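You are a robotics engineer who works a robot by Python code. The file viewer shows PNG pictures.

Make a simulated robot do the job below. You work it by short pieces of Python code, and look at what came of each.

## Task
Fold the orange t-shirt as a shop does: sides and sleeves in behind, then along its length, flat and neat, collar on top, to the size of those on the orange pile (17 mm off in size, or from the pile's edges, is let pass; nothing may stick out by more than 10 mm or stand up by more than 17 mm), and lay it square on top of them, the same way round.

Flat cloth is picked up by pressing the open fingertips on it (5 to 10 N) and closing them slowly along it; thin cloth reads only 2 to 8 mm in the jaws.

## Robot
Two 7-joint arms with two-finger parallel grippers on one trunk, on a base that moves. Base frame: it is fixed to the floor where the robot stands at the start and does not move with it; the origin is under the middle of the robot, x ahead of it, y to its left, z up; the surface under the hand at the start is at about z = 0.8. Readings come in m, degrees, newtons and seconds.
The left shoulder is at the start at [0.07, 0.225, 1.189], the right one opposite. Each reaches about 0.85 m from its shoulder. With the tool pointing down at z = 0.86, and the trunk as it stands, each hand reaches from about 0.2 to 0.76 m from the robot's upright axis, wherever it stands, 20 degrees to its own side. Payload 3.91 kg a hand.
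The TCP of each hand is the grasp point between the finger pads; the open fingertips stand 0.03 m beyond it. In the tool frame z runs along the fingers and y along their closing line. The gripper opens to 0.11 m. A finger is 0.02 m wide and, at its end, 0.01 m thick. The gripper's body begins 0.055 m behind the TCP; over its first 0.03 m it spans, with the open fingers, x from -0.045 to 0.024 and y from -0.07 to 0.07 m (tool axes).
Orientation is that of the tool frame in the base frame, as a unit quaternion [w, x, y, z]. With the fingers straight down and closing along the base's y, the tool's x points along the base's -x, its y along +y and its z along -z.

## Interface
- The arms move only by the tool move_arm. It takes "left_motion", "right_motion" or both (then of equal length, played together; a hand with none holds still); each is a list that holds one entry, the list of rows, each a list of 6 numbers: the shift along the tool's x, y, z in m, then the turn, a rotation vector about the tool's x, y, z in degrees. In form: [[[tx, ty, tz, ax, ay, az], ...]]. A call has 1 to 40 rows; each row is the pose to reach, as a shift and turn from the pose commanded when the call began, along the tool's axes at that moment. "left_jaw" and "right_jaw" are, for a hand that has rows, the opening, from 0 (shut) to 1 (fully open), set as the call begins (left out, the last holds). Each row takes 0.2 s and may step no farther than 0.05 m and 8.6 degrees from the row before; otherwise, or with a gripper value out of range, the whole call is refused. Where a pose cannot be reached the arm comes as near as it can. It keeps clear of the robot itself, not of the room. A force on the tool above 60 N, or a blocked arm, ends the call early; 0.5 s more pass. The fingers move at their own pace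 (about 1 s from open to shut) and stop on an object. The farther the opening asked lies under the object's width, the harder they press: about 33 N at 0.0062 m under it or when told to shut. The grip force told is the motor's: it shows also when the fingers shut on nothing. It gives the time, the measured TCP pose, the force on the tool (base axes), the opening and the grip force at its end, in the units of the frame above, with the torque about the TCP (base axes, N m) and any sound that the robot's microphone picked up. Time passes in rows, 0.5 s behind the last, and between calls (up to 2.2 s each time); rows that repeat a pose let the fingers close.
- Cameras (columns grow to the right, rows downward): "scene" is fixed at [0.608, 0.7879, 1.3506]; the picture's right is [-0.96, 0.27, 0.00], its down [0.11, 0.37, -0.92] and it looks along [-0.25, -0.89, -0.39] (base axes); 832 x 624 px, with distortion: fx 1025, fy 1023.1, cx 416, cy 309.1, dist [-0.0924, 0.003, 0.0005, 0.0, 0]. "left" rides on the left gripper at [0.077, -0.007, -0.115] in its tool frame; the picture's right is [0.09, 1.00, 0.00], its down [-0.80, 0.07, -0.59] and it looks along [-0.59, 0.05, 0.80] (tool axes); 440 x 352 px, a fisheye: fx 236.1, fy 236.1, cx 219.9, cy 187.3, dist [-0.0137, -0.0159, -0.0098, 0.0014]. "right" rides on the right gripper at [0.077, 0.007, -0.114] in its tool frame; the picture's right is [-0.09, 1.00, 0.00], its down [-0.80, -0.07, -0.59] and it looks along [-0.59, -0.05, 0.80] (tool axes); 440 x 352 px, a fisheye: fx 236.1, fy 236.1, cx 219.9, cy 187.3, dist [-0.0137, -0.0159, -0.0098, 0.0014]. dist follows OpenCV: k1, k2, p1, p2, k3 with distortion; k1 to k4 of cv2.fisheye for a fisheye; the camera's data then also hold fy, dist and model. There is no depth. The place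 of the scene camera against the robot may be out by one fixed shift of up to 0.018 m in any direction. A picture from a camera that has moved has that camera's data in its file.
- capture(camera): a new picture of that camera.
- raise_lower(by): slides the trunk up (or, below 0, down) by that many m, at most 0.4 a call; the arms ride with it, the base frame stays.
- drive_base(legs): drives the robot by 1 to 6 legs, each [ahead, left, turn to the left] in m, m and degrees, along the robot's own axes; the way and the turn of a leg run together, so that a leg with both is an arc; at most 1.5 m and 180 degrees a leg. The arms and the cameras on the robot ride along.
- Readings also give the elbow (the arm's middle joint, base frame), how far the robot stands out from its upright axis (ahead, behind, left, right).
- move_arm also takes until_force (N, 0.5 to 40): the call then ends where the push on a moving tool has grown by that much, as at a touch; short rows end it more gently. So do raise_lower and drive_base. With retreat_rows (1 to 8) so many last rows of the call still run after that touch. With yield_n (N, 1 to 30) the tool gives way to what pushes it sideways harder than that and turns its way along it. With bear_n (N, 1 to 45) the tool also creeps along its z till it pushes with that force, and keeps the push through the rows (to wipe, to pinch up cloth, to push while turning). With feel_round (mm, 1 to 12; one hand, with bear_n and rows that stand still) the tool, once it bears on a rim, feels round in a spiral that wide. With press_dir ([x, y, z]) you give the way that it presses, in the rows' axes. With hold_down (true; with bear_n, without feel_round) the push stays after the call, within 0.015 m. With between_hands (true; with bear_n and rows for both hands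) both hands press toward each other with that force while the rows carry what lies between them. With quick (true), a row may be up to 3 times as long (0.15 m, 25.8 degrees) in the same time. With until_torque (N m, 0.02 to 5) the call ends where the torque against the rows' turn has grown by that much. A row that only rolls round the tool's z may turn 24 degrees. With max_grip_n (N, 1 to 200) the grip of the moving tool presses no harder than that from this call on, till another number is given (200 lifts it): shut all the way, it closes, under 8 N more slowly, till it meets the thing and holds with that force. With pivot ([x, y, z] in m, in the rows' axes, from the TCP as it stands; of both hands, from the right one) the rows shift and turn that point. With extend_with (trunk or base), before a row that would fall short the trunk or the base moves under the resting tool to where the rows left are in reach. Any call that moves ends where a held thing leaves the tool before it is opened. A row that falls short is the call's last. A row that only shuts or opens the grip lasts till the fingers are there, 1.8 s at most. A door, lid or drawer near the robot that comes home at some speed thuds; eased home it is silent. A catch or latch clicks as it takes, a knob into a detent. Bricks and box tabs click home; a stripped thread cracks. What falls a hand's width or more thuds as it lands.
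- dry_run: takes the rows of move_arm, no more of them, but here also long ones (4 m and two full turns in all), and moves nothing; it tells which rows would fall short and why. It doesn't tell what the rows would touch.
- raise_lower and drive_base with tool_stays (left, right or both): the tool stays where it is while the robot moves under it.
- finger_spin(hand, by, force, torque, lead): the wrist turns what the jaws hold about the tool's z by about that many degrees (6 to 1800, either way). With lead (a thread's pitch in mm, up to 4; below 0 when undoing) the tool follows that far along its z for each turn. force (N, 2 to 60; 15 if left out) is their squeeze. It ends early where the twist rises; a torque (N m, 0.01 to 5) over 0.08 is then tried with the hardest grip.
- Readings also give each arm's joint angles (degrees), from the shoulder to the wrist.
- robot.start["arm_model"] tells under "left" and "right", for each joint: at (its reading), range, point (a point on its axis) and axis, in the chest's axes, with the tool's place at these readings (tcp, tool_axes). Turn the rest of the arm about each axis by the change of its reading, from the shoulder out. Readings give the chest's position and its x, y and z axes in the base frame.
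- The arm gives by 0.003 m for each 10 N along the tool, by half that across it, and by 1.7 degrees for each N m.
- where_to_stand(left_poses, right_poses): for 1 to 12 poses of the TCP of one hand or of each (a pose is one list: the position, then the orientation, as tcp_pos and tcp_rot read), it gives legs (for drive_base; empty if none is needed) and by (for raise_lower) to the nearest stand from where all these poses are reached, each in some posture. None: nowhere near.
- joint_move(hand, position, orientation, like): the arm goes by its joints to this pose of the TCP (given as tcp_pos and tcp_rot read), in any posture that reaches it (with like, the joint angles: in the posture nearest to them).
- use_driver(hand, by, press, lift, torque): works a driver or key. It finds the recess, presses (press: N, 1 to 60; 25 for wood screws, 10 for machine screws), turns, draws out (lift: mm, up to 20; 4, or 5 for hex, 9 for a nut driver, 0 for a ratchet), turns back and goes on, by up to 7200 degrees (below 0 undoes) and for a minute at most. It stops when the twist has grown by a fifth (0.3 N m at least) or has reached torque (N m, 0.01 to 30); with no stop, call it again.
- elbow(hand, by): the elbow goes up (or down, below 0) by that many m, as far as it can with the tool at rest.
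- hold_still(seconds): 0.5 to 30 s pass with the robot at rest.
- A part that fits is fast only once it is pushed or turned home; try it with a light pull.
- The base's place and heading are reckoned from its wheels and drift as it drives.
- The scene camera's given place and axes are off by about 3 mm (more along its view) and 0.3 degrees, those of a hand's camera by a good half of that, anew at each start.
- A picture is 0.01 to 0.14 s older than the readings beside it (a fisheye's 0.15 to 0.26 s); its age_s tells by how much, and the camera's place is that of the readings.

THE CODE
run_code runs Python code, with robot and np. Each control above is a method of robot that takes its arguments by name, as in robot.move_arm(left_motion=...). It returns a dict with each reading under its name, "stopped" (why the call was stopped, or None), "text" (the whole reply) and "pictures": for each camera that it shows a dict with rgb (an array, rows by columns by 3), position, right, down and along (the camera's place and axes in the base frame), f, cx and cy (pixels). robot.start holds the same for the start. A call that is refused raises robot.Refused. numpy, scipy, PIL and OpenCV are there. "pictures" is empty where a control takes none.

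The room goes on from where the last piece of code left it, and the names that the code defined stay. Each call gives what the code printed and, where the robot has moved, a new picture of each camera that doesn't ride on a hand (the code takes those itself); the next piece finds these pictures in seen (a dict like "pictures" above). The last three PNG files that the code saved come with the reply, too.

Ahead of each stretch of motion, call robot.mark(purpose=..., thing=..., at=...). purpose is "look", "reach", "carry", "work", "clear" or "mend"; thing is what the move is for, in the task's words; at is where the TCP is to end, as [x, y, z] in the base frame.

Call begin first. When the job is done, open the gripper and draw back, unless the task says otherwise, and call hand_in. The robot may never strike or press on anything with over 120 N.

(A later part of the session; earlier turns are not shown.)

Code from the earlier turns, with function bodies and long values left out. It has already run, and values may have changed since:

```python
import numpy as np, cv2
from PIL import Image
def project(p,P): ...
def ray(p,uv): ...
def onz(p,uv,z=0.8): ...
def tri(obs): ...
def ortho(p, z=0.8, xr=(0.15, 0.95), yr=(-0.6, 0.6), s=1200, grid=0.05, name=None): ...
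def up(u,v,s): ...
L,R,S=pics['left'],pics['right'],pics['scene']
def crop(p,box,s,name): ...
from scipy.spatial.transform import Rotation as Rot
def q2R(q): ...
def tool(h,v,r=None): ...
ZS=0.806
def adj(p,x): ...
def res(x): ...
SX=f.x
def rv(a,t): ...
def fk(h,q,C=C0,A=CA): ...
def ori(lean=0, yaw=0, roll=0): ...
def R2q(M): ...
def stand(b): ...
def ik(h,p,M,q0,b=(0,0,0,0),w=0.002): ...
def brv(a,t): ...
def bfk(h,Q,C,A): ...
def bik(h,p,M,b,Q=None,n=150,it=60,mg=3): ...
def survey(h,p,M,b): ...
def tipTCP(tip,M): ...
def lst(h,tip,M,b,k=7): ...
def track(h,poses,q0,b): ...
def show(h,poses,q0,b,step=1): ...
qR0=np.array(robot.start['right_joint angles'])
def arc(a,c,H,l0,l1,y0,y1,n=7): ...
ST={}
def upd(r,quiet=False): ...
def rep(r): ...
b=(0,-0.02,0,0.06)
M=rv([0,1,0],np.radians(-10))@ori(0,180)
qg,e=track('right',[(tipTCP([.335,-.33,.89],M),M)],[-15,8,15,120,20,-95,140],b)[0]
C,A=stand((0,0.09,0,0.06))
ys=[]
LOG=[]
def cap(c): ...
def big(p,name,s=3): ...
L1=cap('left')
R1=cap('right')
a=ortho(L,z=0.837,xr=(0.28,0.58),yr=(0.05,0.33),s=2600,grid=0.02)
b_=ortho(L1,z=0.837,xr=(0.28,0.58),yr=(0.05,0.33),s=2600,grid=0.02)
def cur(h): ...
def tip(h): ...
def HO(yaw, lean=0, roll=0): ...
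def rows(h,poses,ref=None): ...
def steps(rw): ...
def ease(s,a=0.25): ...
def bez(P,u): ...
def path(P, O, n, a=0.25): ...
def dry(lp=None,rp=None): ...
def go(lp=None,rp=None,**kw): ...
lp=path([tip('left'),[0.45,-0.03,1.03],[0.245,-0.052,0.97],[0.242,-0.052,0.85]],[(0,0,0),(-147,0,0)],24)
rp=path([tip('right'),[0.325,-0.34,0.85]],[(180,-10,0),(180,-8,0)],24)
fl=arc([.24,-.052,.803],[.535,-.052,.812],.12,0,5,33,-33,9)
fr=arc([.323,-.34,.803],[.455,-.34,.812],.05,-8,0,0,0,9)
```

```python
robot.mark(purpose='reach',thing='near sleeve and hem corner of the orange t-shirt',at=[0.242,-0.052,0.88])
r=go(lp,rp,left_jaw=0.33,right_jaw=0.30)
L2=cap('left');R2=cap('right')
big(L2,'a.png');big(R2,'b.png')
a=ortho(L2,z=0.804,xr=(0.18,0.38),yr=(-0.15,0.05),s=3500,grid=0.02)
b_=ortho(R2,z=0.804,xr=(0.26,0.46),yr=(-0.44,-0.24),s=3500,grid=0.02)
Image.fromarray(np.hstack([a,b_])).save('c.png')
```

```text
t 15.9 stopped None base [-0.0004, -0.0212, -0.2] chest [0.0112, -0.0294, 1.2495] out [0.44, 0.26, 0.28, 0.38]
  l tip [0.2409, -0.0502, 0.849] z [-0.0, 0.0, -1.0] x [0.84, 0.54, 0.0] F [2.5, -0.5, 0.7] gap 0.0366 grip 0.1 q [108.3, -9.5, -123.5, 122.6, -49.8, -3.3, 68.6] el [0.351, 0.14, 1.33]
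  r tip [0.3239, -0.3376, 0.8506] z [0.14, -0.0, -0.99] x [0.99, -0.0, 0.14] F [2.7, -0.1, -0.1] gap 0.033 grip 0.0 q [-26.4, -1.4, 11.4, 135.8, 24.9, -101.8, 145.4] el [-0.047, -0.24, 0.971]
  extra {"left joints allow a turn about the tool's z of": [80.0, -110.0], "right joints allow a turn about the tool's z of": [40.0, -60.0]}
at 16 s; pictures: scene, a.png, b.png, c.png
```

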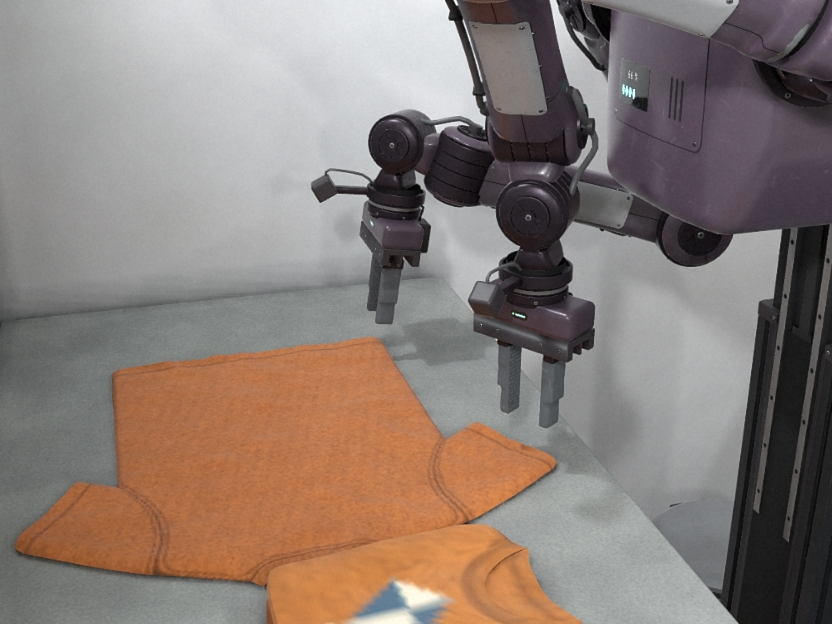

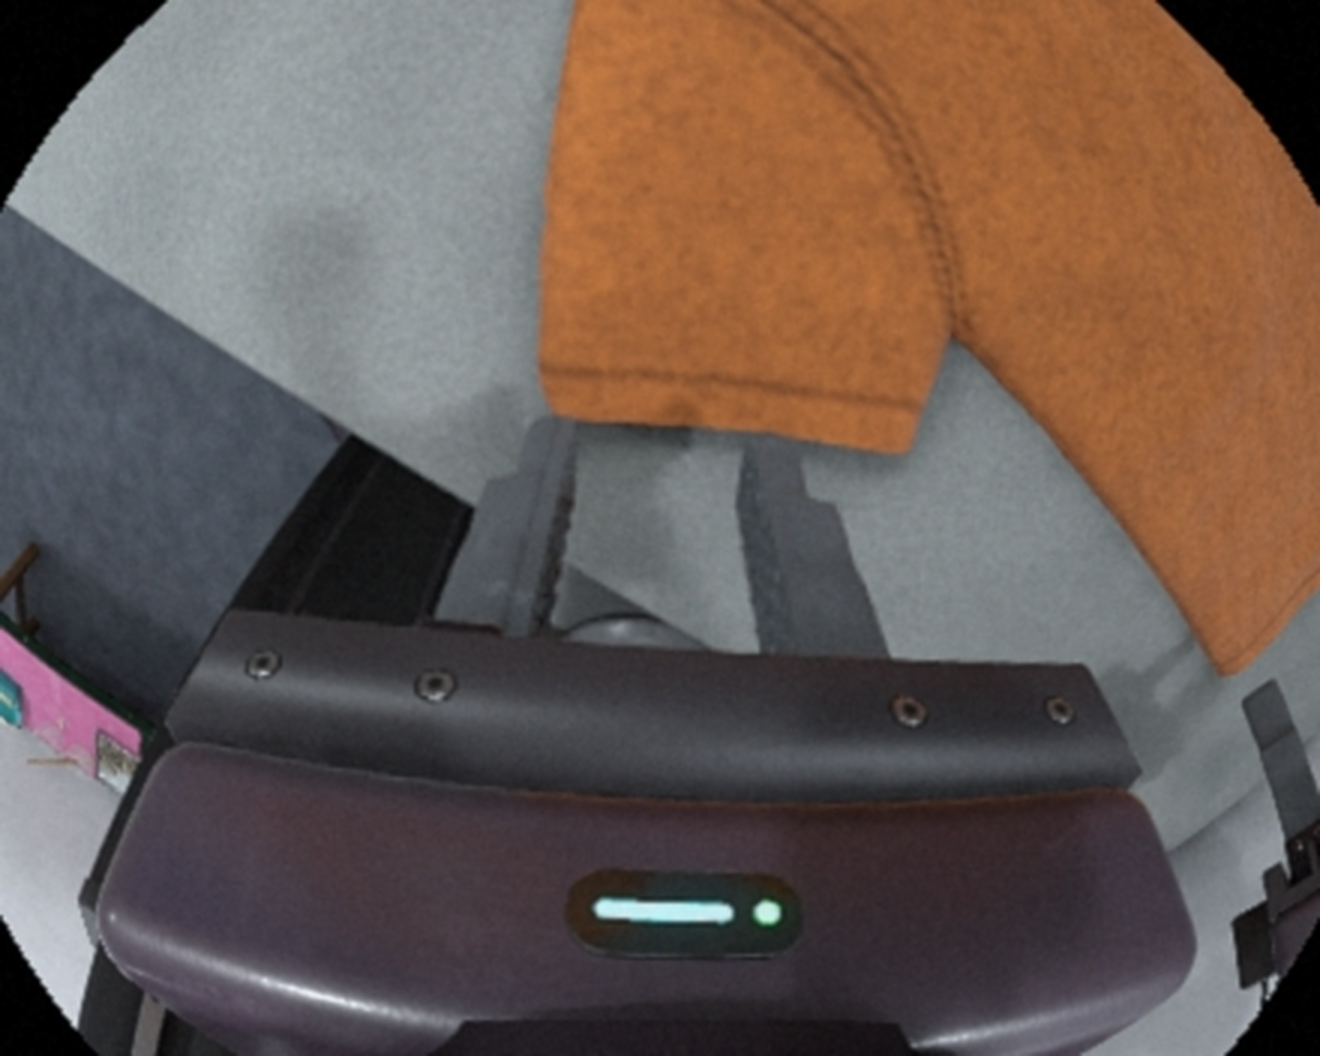

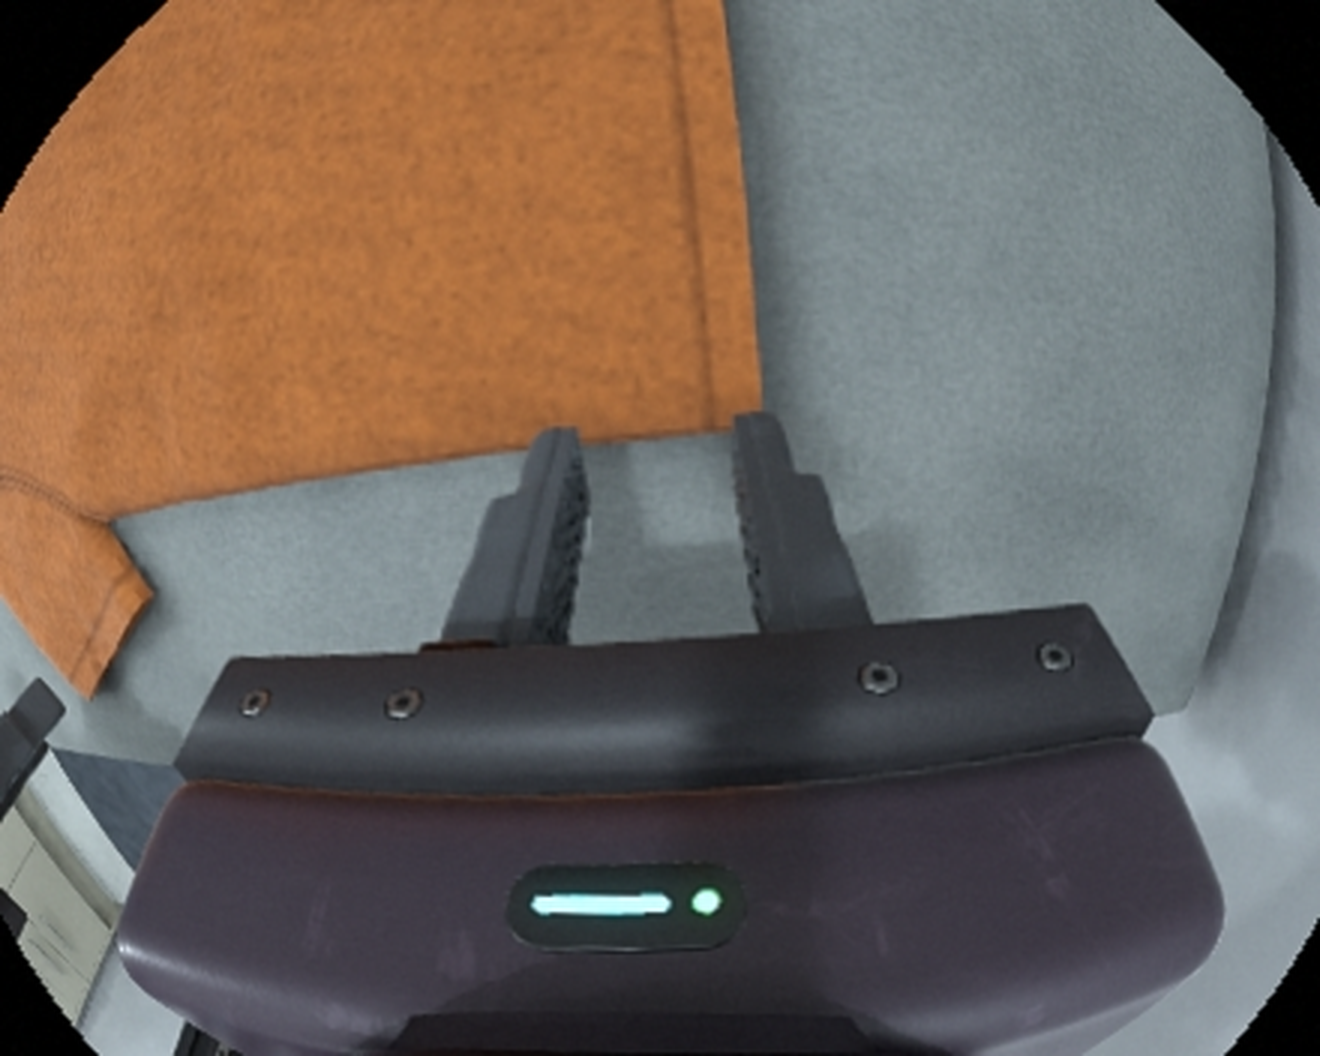

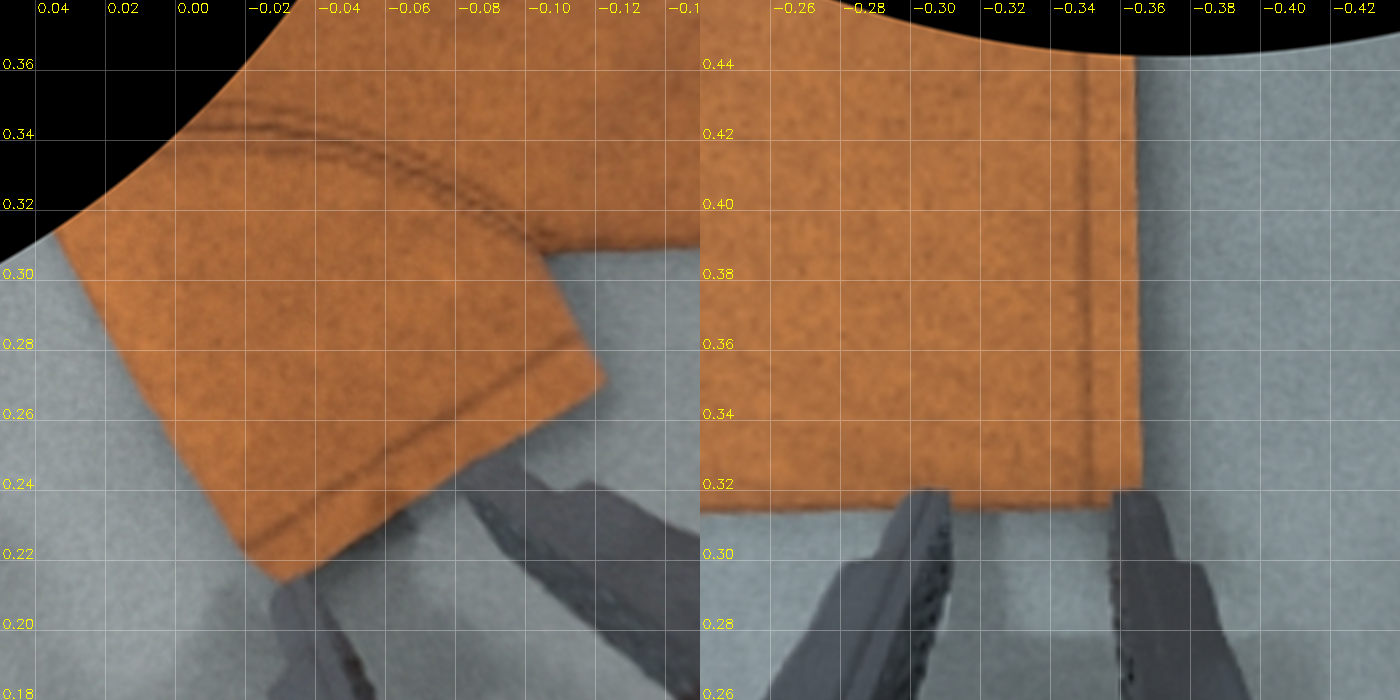

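```python
def foldpath(a,c,H,O0,O1,n,a_=0.2):
    out=[]
    for s in np.arange(1,n+1)/n:
        s=float(ease(s,a_));u=(1-np.cos(np.pi*s))/2
        out.append((np.array(a)*(1-u)+np.array(c)*u+[0,0,H*np.sin(np.pi*s)],HO(*(np.array(O0)*(1-s)+np.array(O1)*s))))
    return out
gL=np.array([0.2385,-0.0485,0.809]);gR=np.array([0.326,-0.339,0.809])
lp=path([tip('left'),gL],[(-147,0,0),(-148,0,0)],5);rp=path([tip('right'),gR],[(180,-8,0),(180,0,0)],5)
dry(lp+foldpath(gL,[.535,-.05,.815],.12,(-148,0,0),(-210,5,0),20),rp+foldpath(gR,[.455,-.339,.812],.05,(180,0,0),(180,0,0),20))
robot.mark(purpose='reach',thing='near sleeve and hem corner of the orange t-shirt',at=[0.2385,-0.0485,0.832])
go(lp,rp)
still=lambda n:[[[0,0,0,0,0,0]]*n]
r=upd(robot.move_arm(left_motion=still(6),right_motion=still(6),bear_n=7));print(r['text'][:300])
L3=cap('left');R3=cap('right')
big(L3,'a.png');big(R3,'b.png')
```

```text
steps L (np.float64(0.029), np.float64(3.9))
steps R (np.float64(0.013), np.float64(2.1))
every row is in reach
t 17.3 stopped None base [-0.0004, -0.0212, -0.2] chest [0.0114, -0.0296, 1.2502] out [0.45, 0.26, 0.28, 0.38]
  l tip [0.2384, -0.0492, 0.8087] z [0.0, 0.0, -1.0] x [0.85, 0.53, 0.0] F [1.0, -0.5, -0.8] gap 0.0366 grip 0.1 q [97.4, -8.6, -126.0, 117.6, -53.3, -10.3, 62.6] el [0.362, 0.146, 1.276]
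  r tip [0.3259, -0.3392, 0.808] z [-0.0, -0.0, -1.0] x [1.0, 0.0, -0.0] F [0.2, -1.3, 0.7] gap 0.033 grip 0.0 q [-22.2, 3.0, 9.3, 125.5, 23.5, -104.6, 149.6] el [-0.026, -0.263, 0.965]
  extra {"left joints allow a turn about the tool's z of": [90.0, -120.0], "right joints allow a turn about the tool's z of": [40.0, -100.0]}
t 18.7 stopped None base [-0.0004, -0.0212, -0.2] chest [0.0105, -0.029, 1.2501] out [0.45, 0.26, 0.28, 0.38]
  l tip [0.2382, -0.0489, 0.8024] z [0.0, -0.0, -1.0] x [0.85, 0.53, 0.0] F [-0.5, 0.1, 6.6] gap 0.0365 grip 0.1 q [96.5, -8.9, -126.9, 116.8, -52.7, -10.9, 62.0] el [0.362, 0.144, 1.271]
  r tip [0.3259, -0.3394, 0.8025] z [0.0, -0.0, -1.0] x [1.0, 0.0, -0.0] F [-0.1, -0.6, 6.9] gap 0.0331 grip 0.1 q [-22.3, 2.5, 9.3, 124.7, 23.7, -103.4, 149.1] el [-0.026, -0.26, 0.965]
  extra {'left_mean force': [-0.35, -0.22, 3.32], 'right_mean force': [0.23, -0.61, 3.64], "left joints allow a turn about the tool's z of": [80.0, -120.0], "right joints allow a turn about the tool's z of": [40.0, -100.0]}
t: 18.7
left_tcp_pos: [0.2381, -0.0489, 0.8324]
left_tcp_rot: [0.001, 0.962, 0.275, 0.001]
left_contact_force: [-0.5, 0.1, 6.6]
left_mean force: [-0.35, -0.22, 3.32]
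left_ft_torque: [0.05, -0.09, 0.01]
left_finger_gap: 0.0365
left_grasp_force: 0.1
left_joint angles: [96.5, -8.9, -126.9, 116.8, -52.7
at 19 s; pictures: scene, a.png, b.png
```

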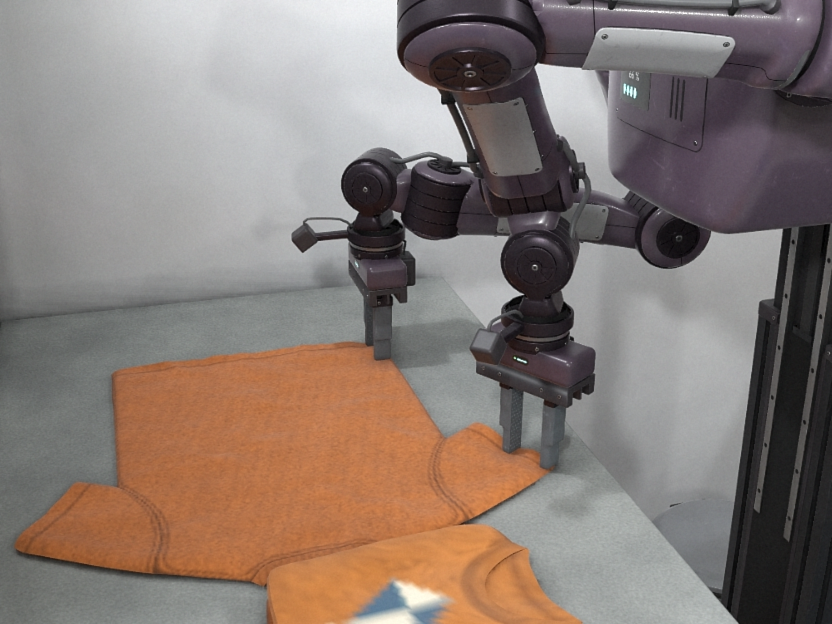

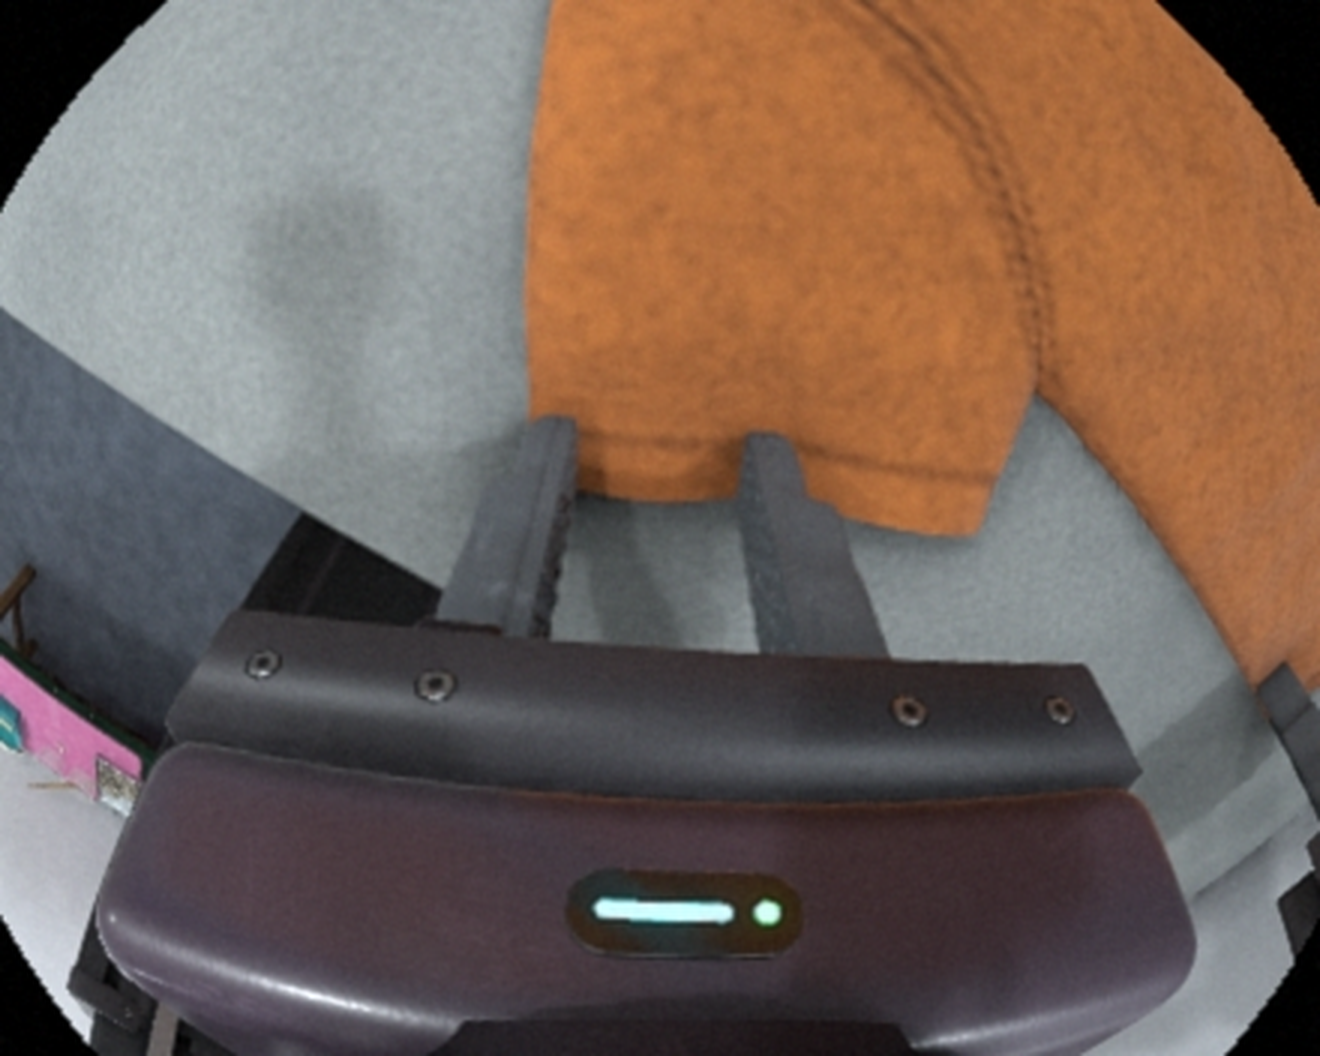

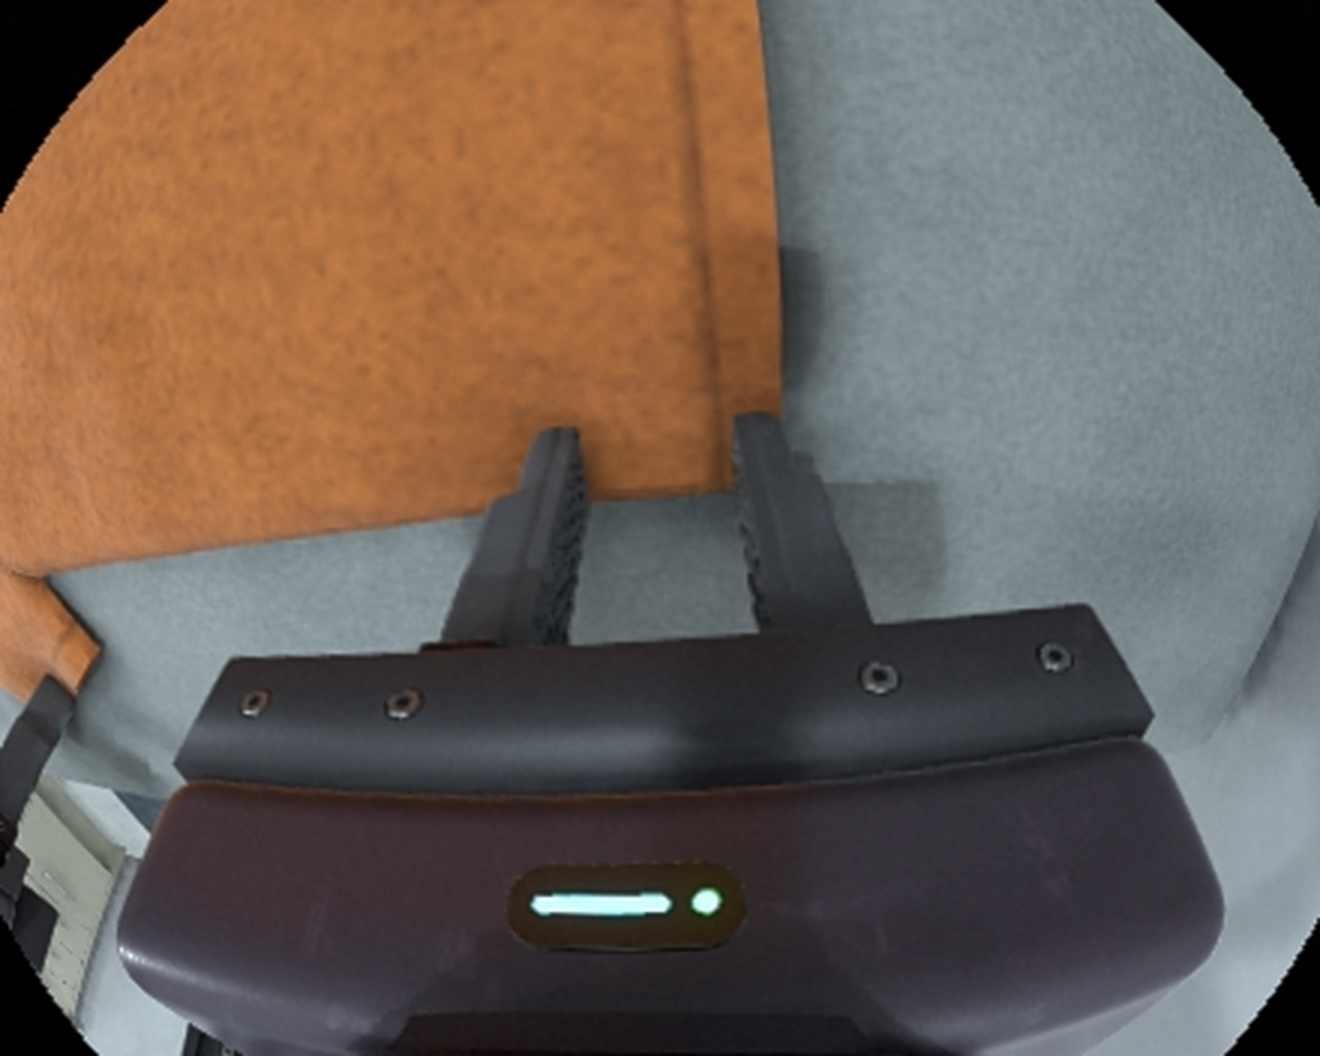

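```python
robot.mark(purpose='work',thing='pinch the near sleeve and hem of the orange t-shirt',at=[0.2385,-0.0485,0.832])
n=9
rr=[[[0,-0.011*float(ease((i+1)/7)),0,0,0,0] for i in range(n)]]
r=upd(robot.move_arm(left_motion=still(n),right_motion=rr,left_jaw=0,right_jaw=0,bear_n=7,max_grip_n=7.5))
L3=cap('left');R3=cap('right')
big(L3,'a.png');big(R3,'b.png')
```

```text
t 23.5 stopped None base [-0.0004, -0.0212, -0.2] chest [0.0104, -0.0298, 1.2501] out [0.45, 0.26, 0.28, 0.37]
  l tip [0.2386, -0.0503, 0.8024] z [0.0, -0.01, -1.0] x [0.85, 0.53, -0.0] F [0.6, -2.4, 7.0] gap 0.0048 grip 5.5 q [96.4, -8.6, -126.8, 116.9, -52.5, -11.3, 61.9] el [0.363, 0.146, 1.27]
  r tip [0.3259, -0.3298, 0.8023] z [0.0, -0.01, -1.0] x [1.0, 0.0, 0.0] F [0.0, -3.2, 7.5] gap 0.0022 grip 8.2 q [-23.1, 3.9, 6.8, 125.2, 24.1, -103.1, 151.9] el [-0.03, -0.266, 0.966]
  extra {'left_mean force': [0.4, -2.61, 6.98], 'right_mean force': [0.32, -2.84, 6.58], "left joints allow a turn about the tool's z of": [80.0, -120.0], "right joints allow a turn about the tool's z of": [40.0, -100.0]}
at 24 s; pictures: scene, a.png, b.png
```

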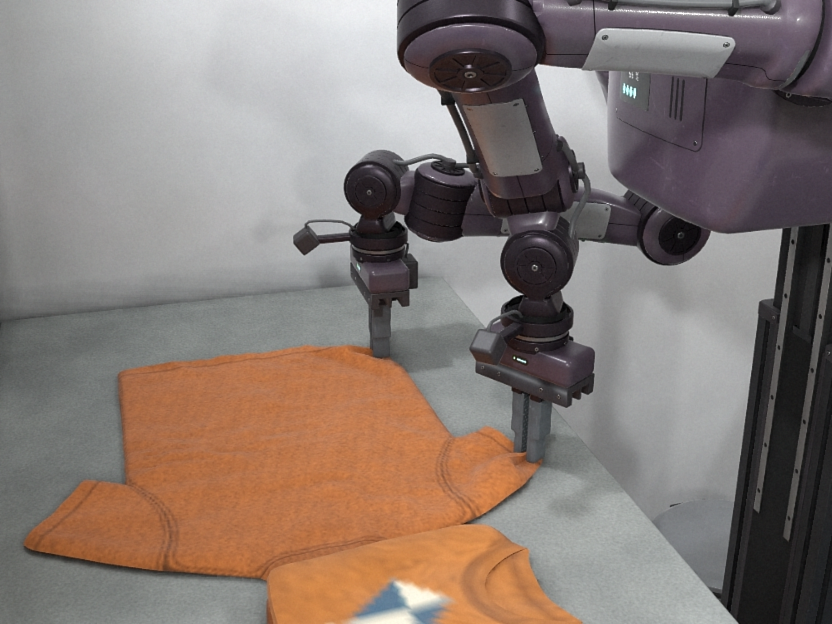

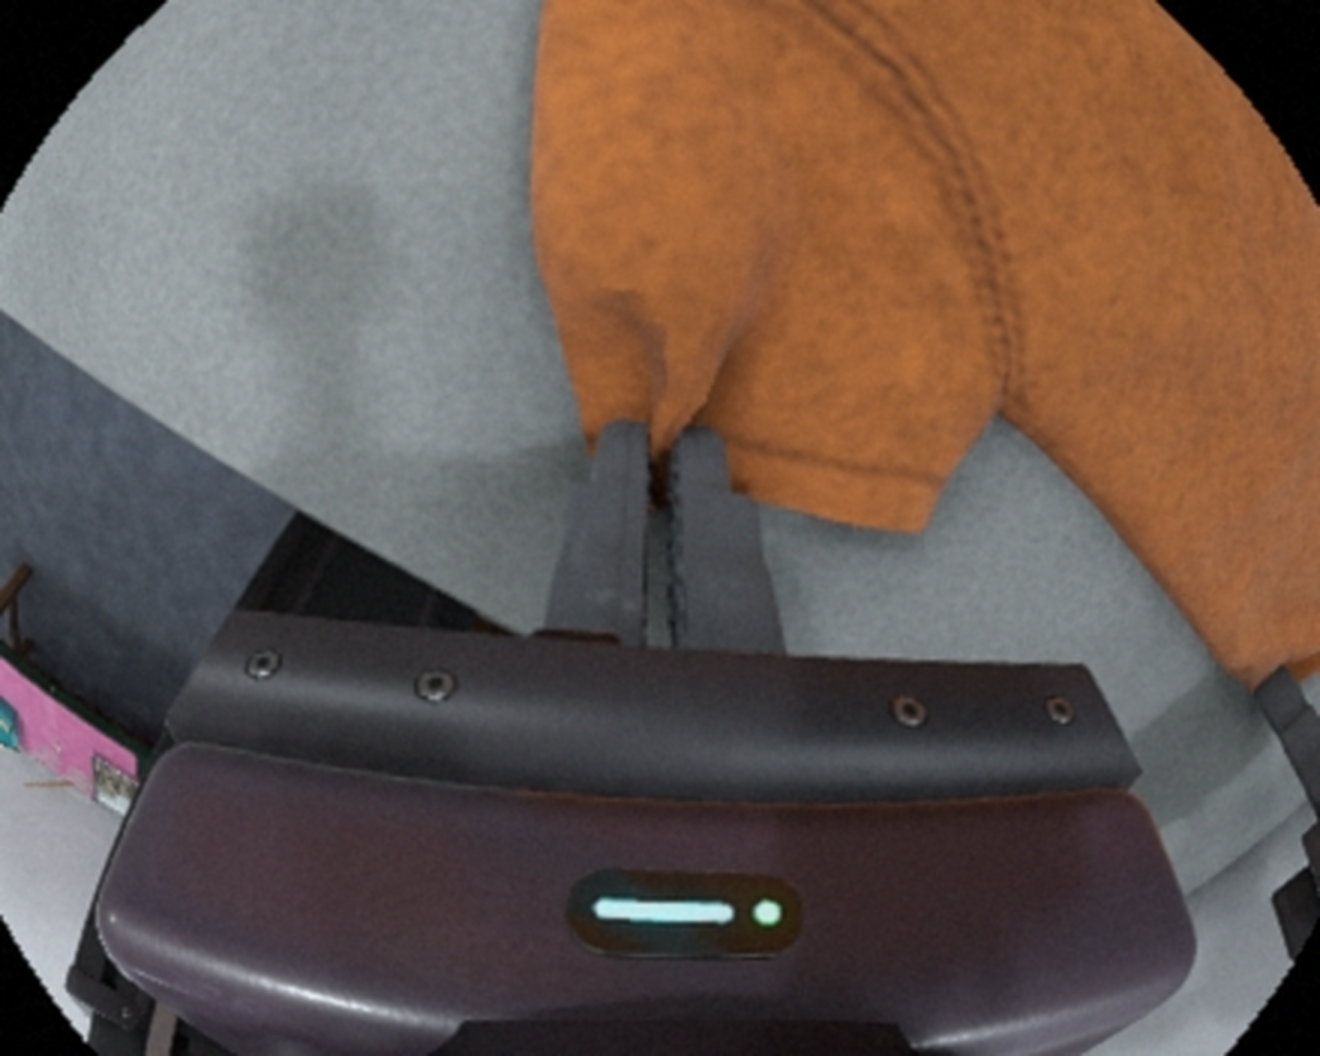

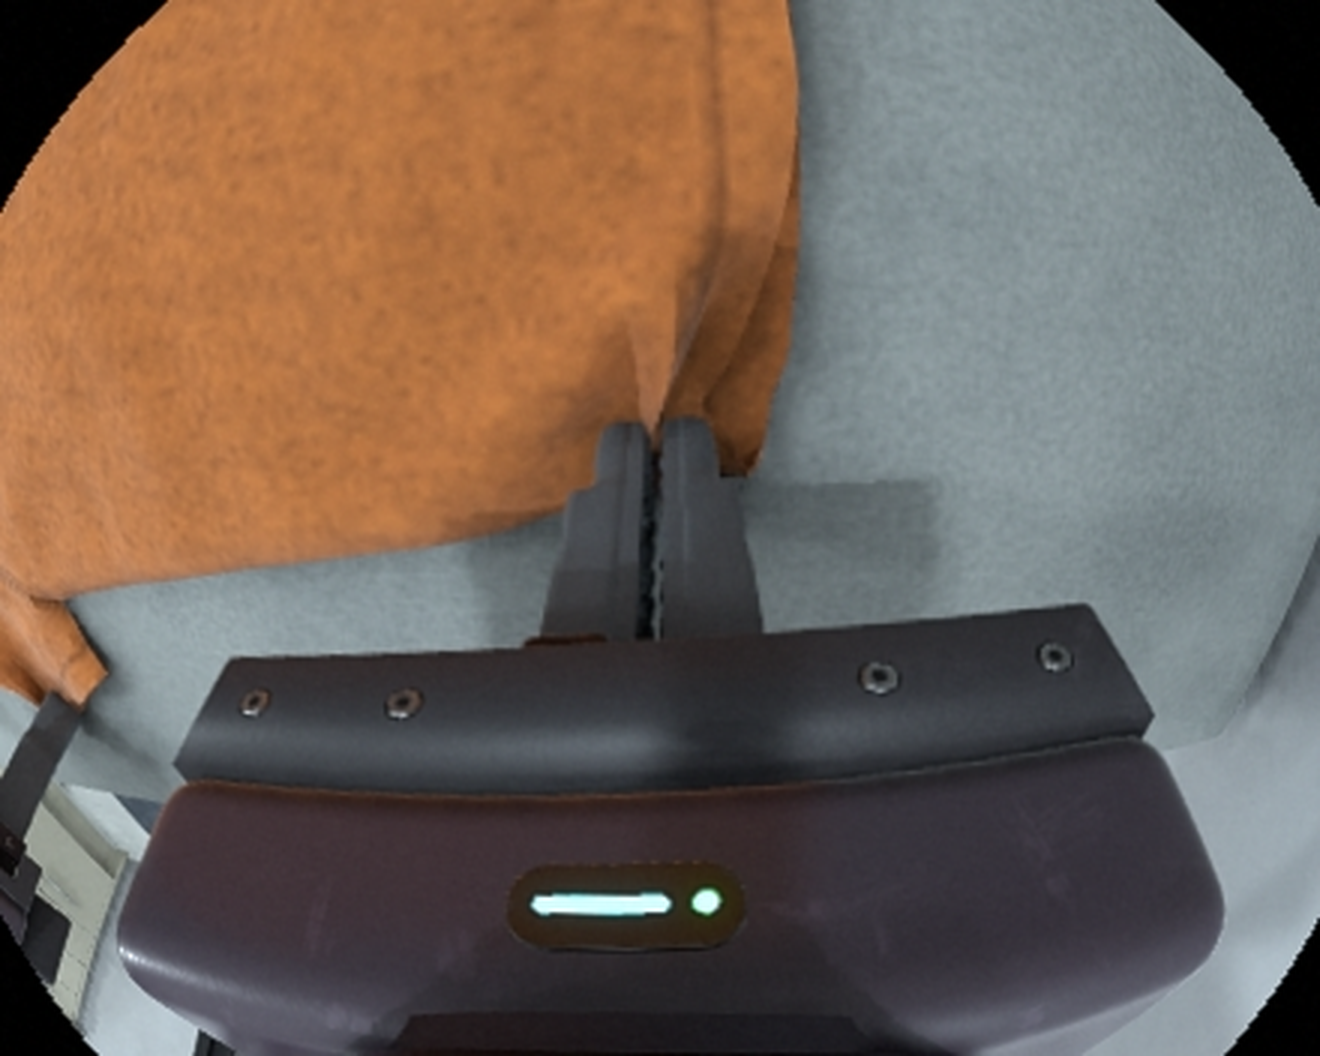

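```python
Sx=cap('scene')
ortho(Sx,z=ZS,xr=(0.18,0.8),yr=(-0.45,0.15),s=2000,name='a.png')
crop(Sx,(330,300,600,540),5,'b.png')
crop(R3,(160,40,320,200),7,'c.png')
```

```text
at 24 s; pictures: a.png, b.png, c.png
```

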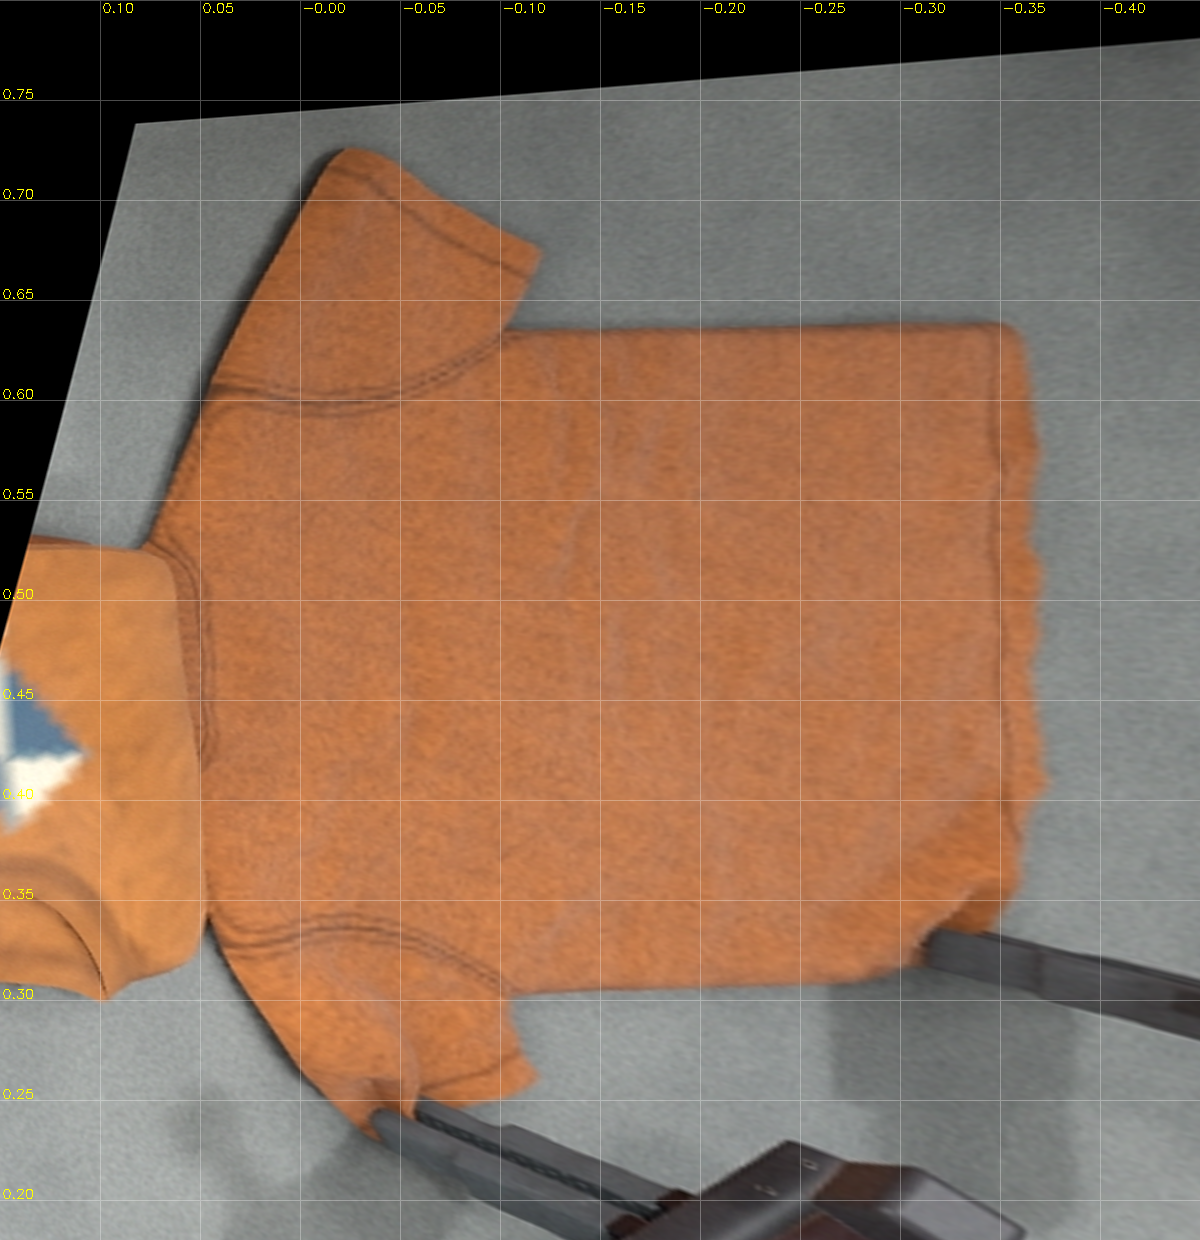

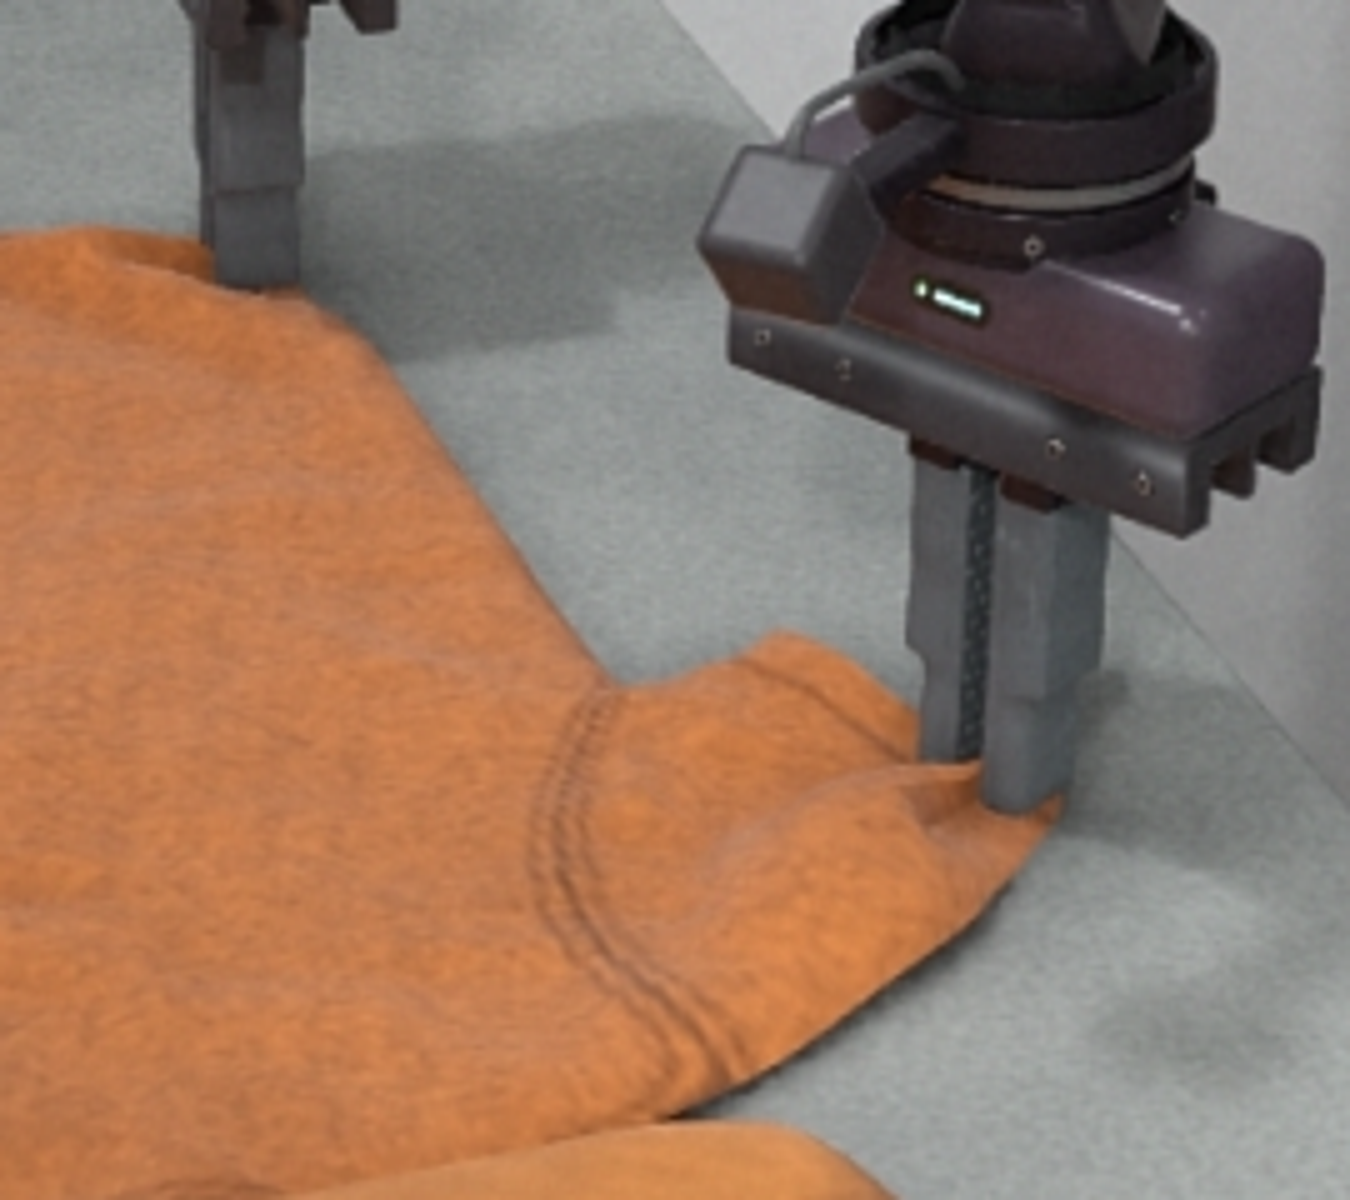

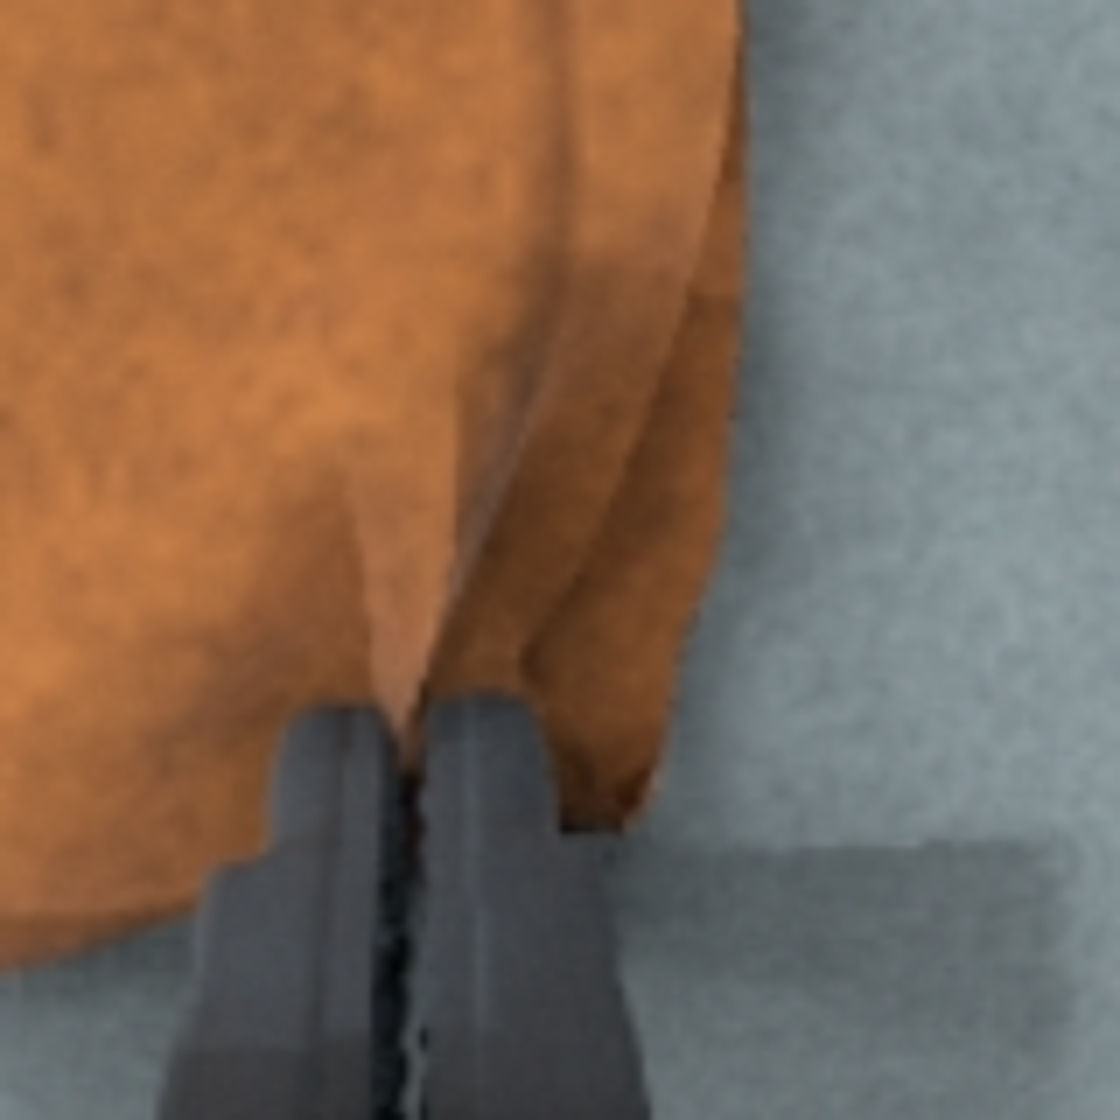

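```python
robot.mark(purpose='work',thing='fold the near side and sleeve of the orange t-shirt in',at=[0.505,-0.05,0.86])
aL=tip('left');aR=tip('right')
def ell(a,c,H,O0,O1,s0,s1,n,a_=0.25):
    out=[]
    for s in np.arange(1,n+1)/n:
        s=s0+(s1-s0)*float(ease(s,a_));u=(1-np.cos(np.pi*s))/2
        out.append((np.array(a)*(1-u)+np.array(c)*u+[0,0,H*np.sin(np.pi*s)],HO(*(np.array(O0)*(1-s)+np.array(O1)*s))))
    return out
cL=[0.512,-0.05,0.818];cR=[0.432,-0.332,0.814]
lp=ell(aL,cL,0.115,(-148,0,0),(-208,0,0),0,0.5,11);rp=ell(aR,cR,0.048,(180,0,0),(180,0,0),0,0.5,11)
r=go(lp,rp,left_jaw=0,right_jaw=0,max_grip_n=25)
L3=cap('left');R3=cap('right')
big(L3,'a.png');big(R3,'b.png');Sx=cap('scene');crop(Sx,(200,200,620,624),3,'c.png')
```

```text
t 26.2 stopped None base [-0.0004, -0.0212, -0.2] chest [0.0121, -0.0293, 1.2491] out [0.48, 0.26, 0.29, 0.37]
  l tip [0.3757, -0.0497, 0.9228] z [0.0, 0.01, -1.0] x [1.0, 0.04, 0.0] F [-0.4, -0.5, 0.4] gap 0.0034 grip 31.8 q [113.4, 4.4, -117.6, 109.7, -58.4, 13.0, 15.4] el [0.348, 0.212, 1.359]
  r tip [0.3785, -0.3295, 0.8533] z [-0.01, 0.01, -1.0] x [1.0, 0.0, -0.01] F [-0.6, -0.9, -1.3] gap 0.0018 grip 32.7 q [-10.1, 8.6, 5.5, 122.8, 22.4, -114.9, 155.6] el [0.037, -0.291, 0.953]
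  extra {"left joints allow a turn about the tool's z of": [180.0, -160.0], "right joints allow a turn about the tool's z of": [20.0, -130.0]}
at 26 s; pictures: scene, a.png, b.png, c.png
```

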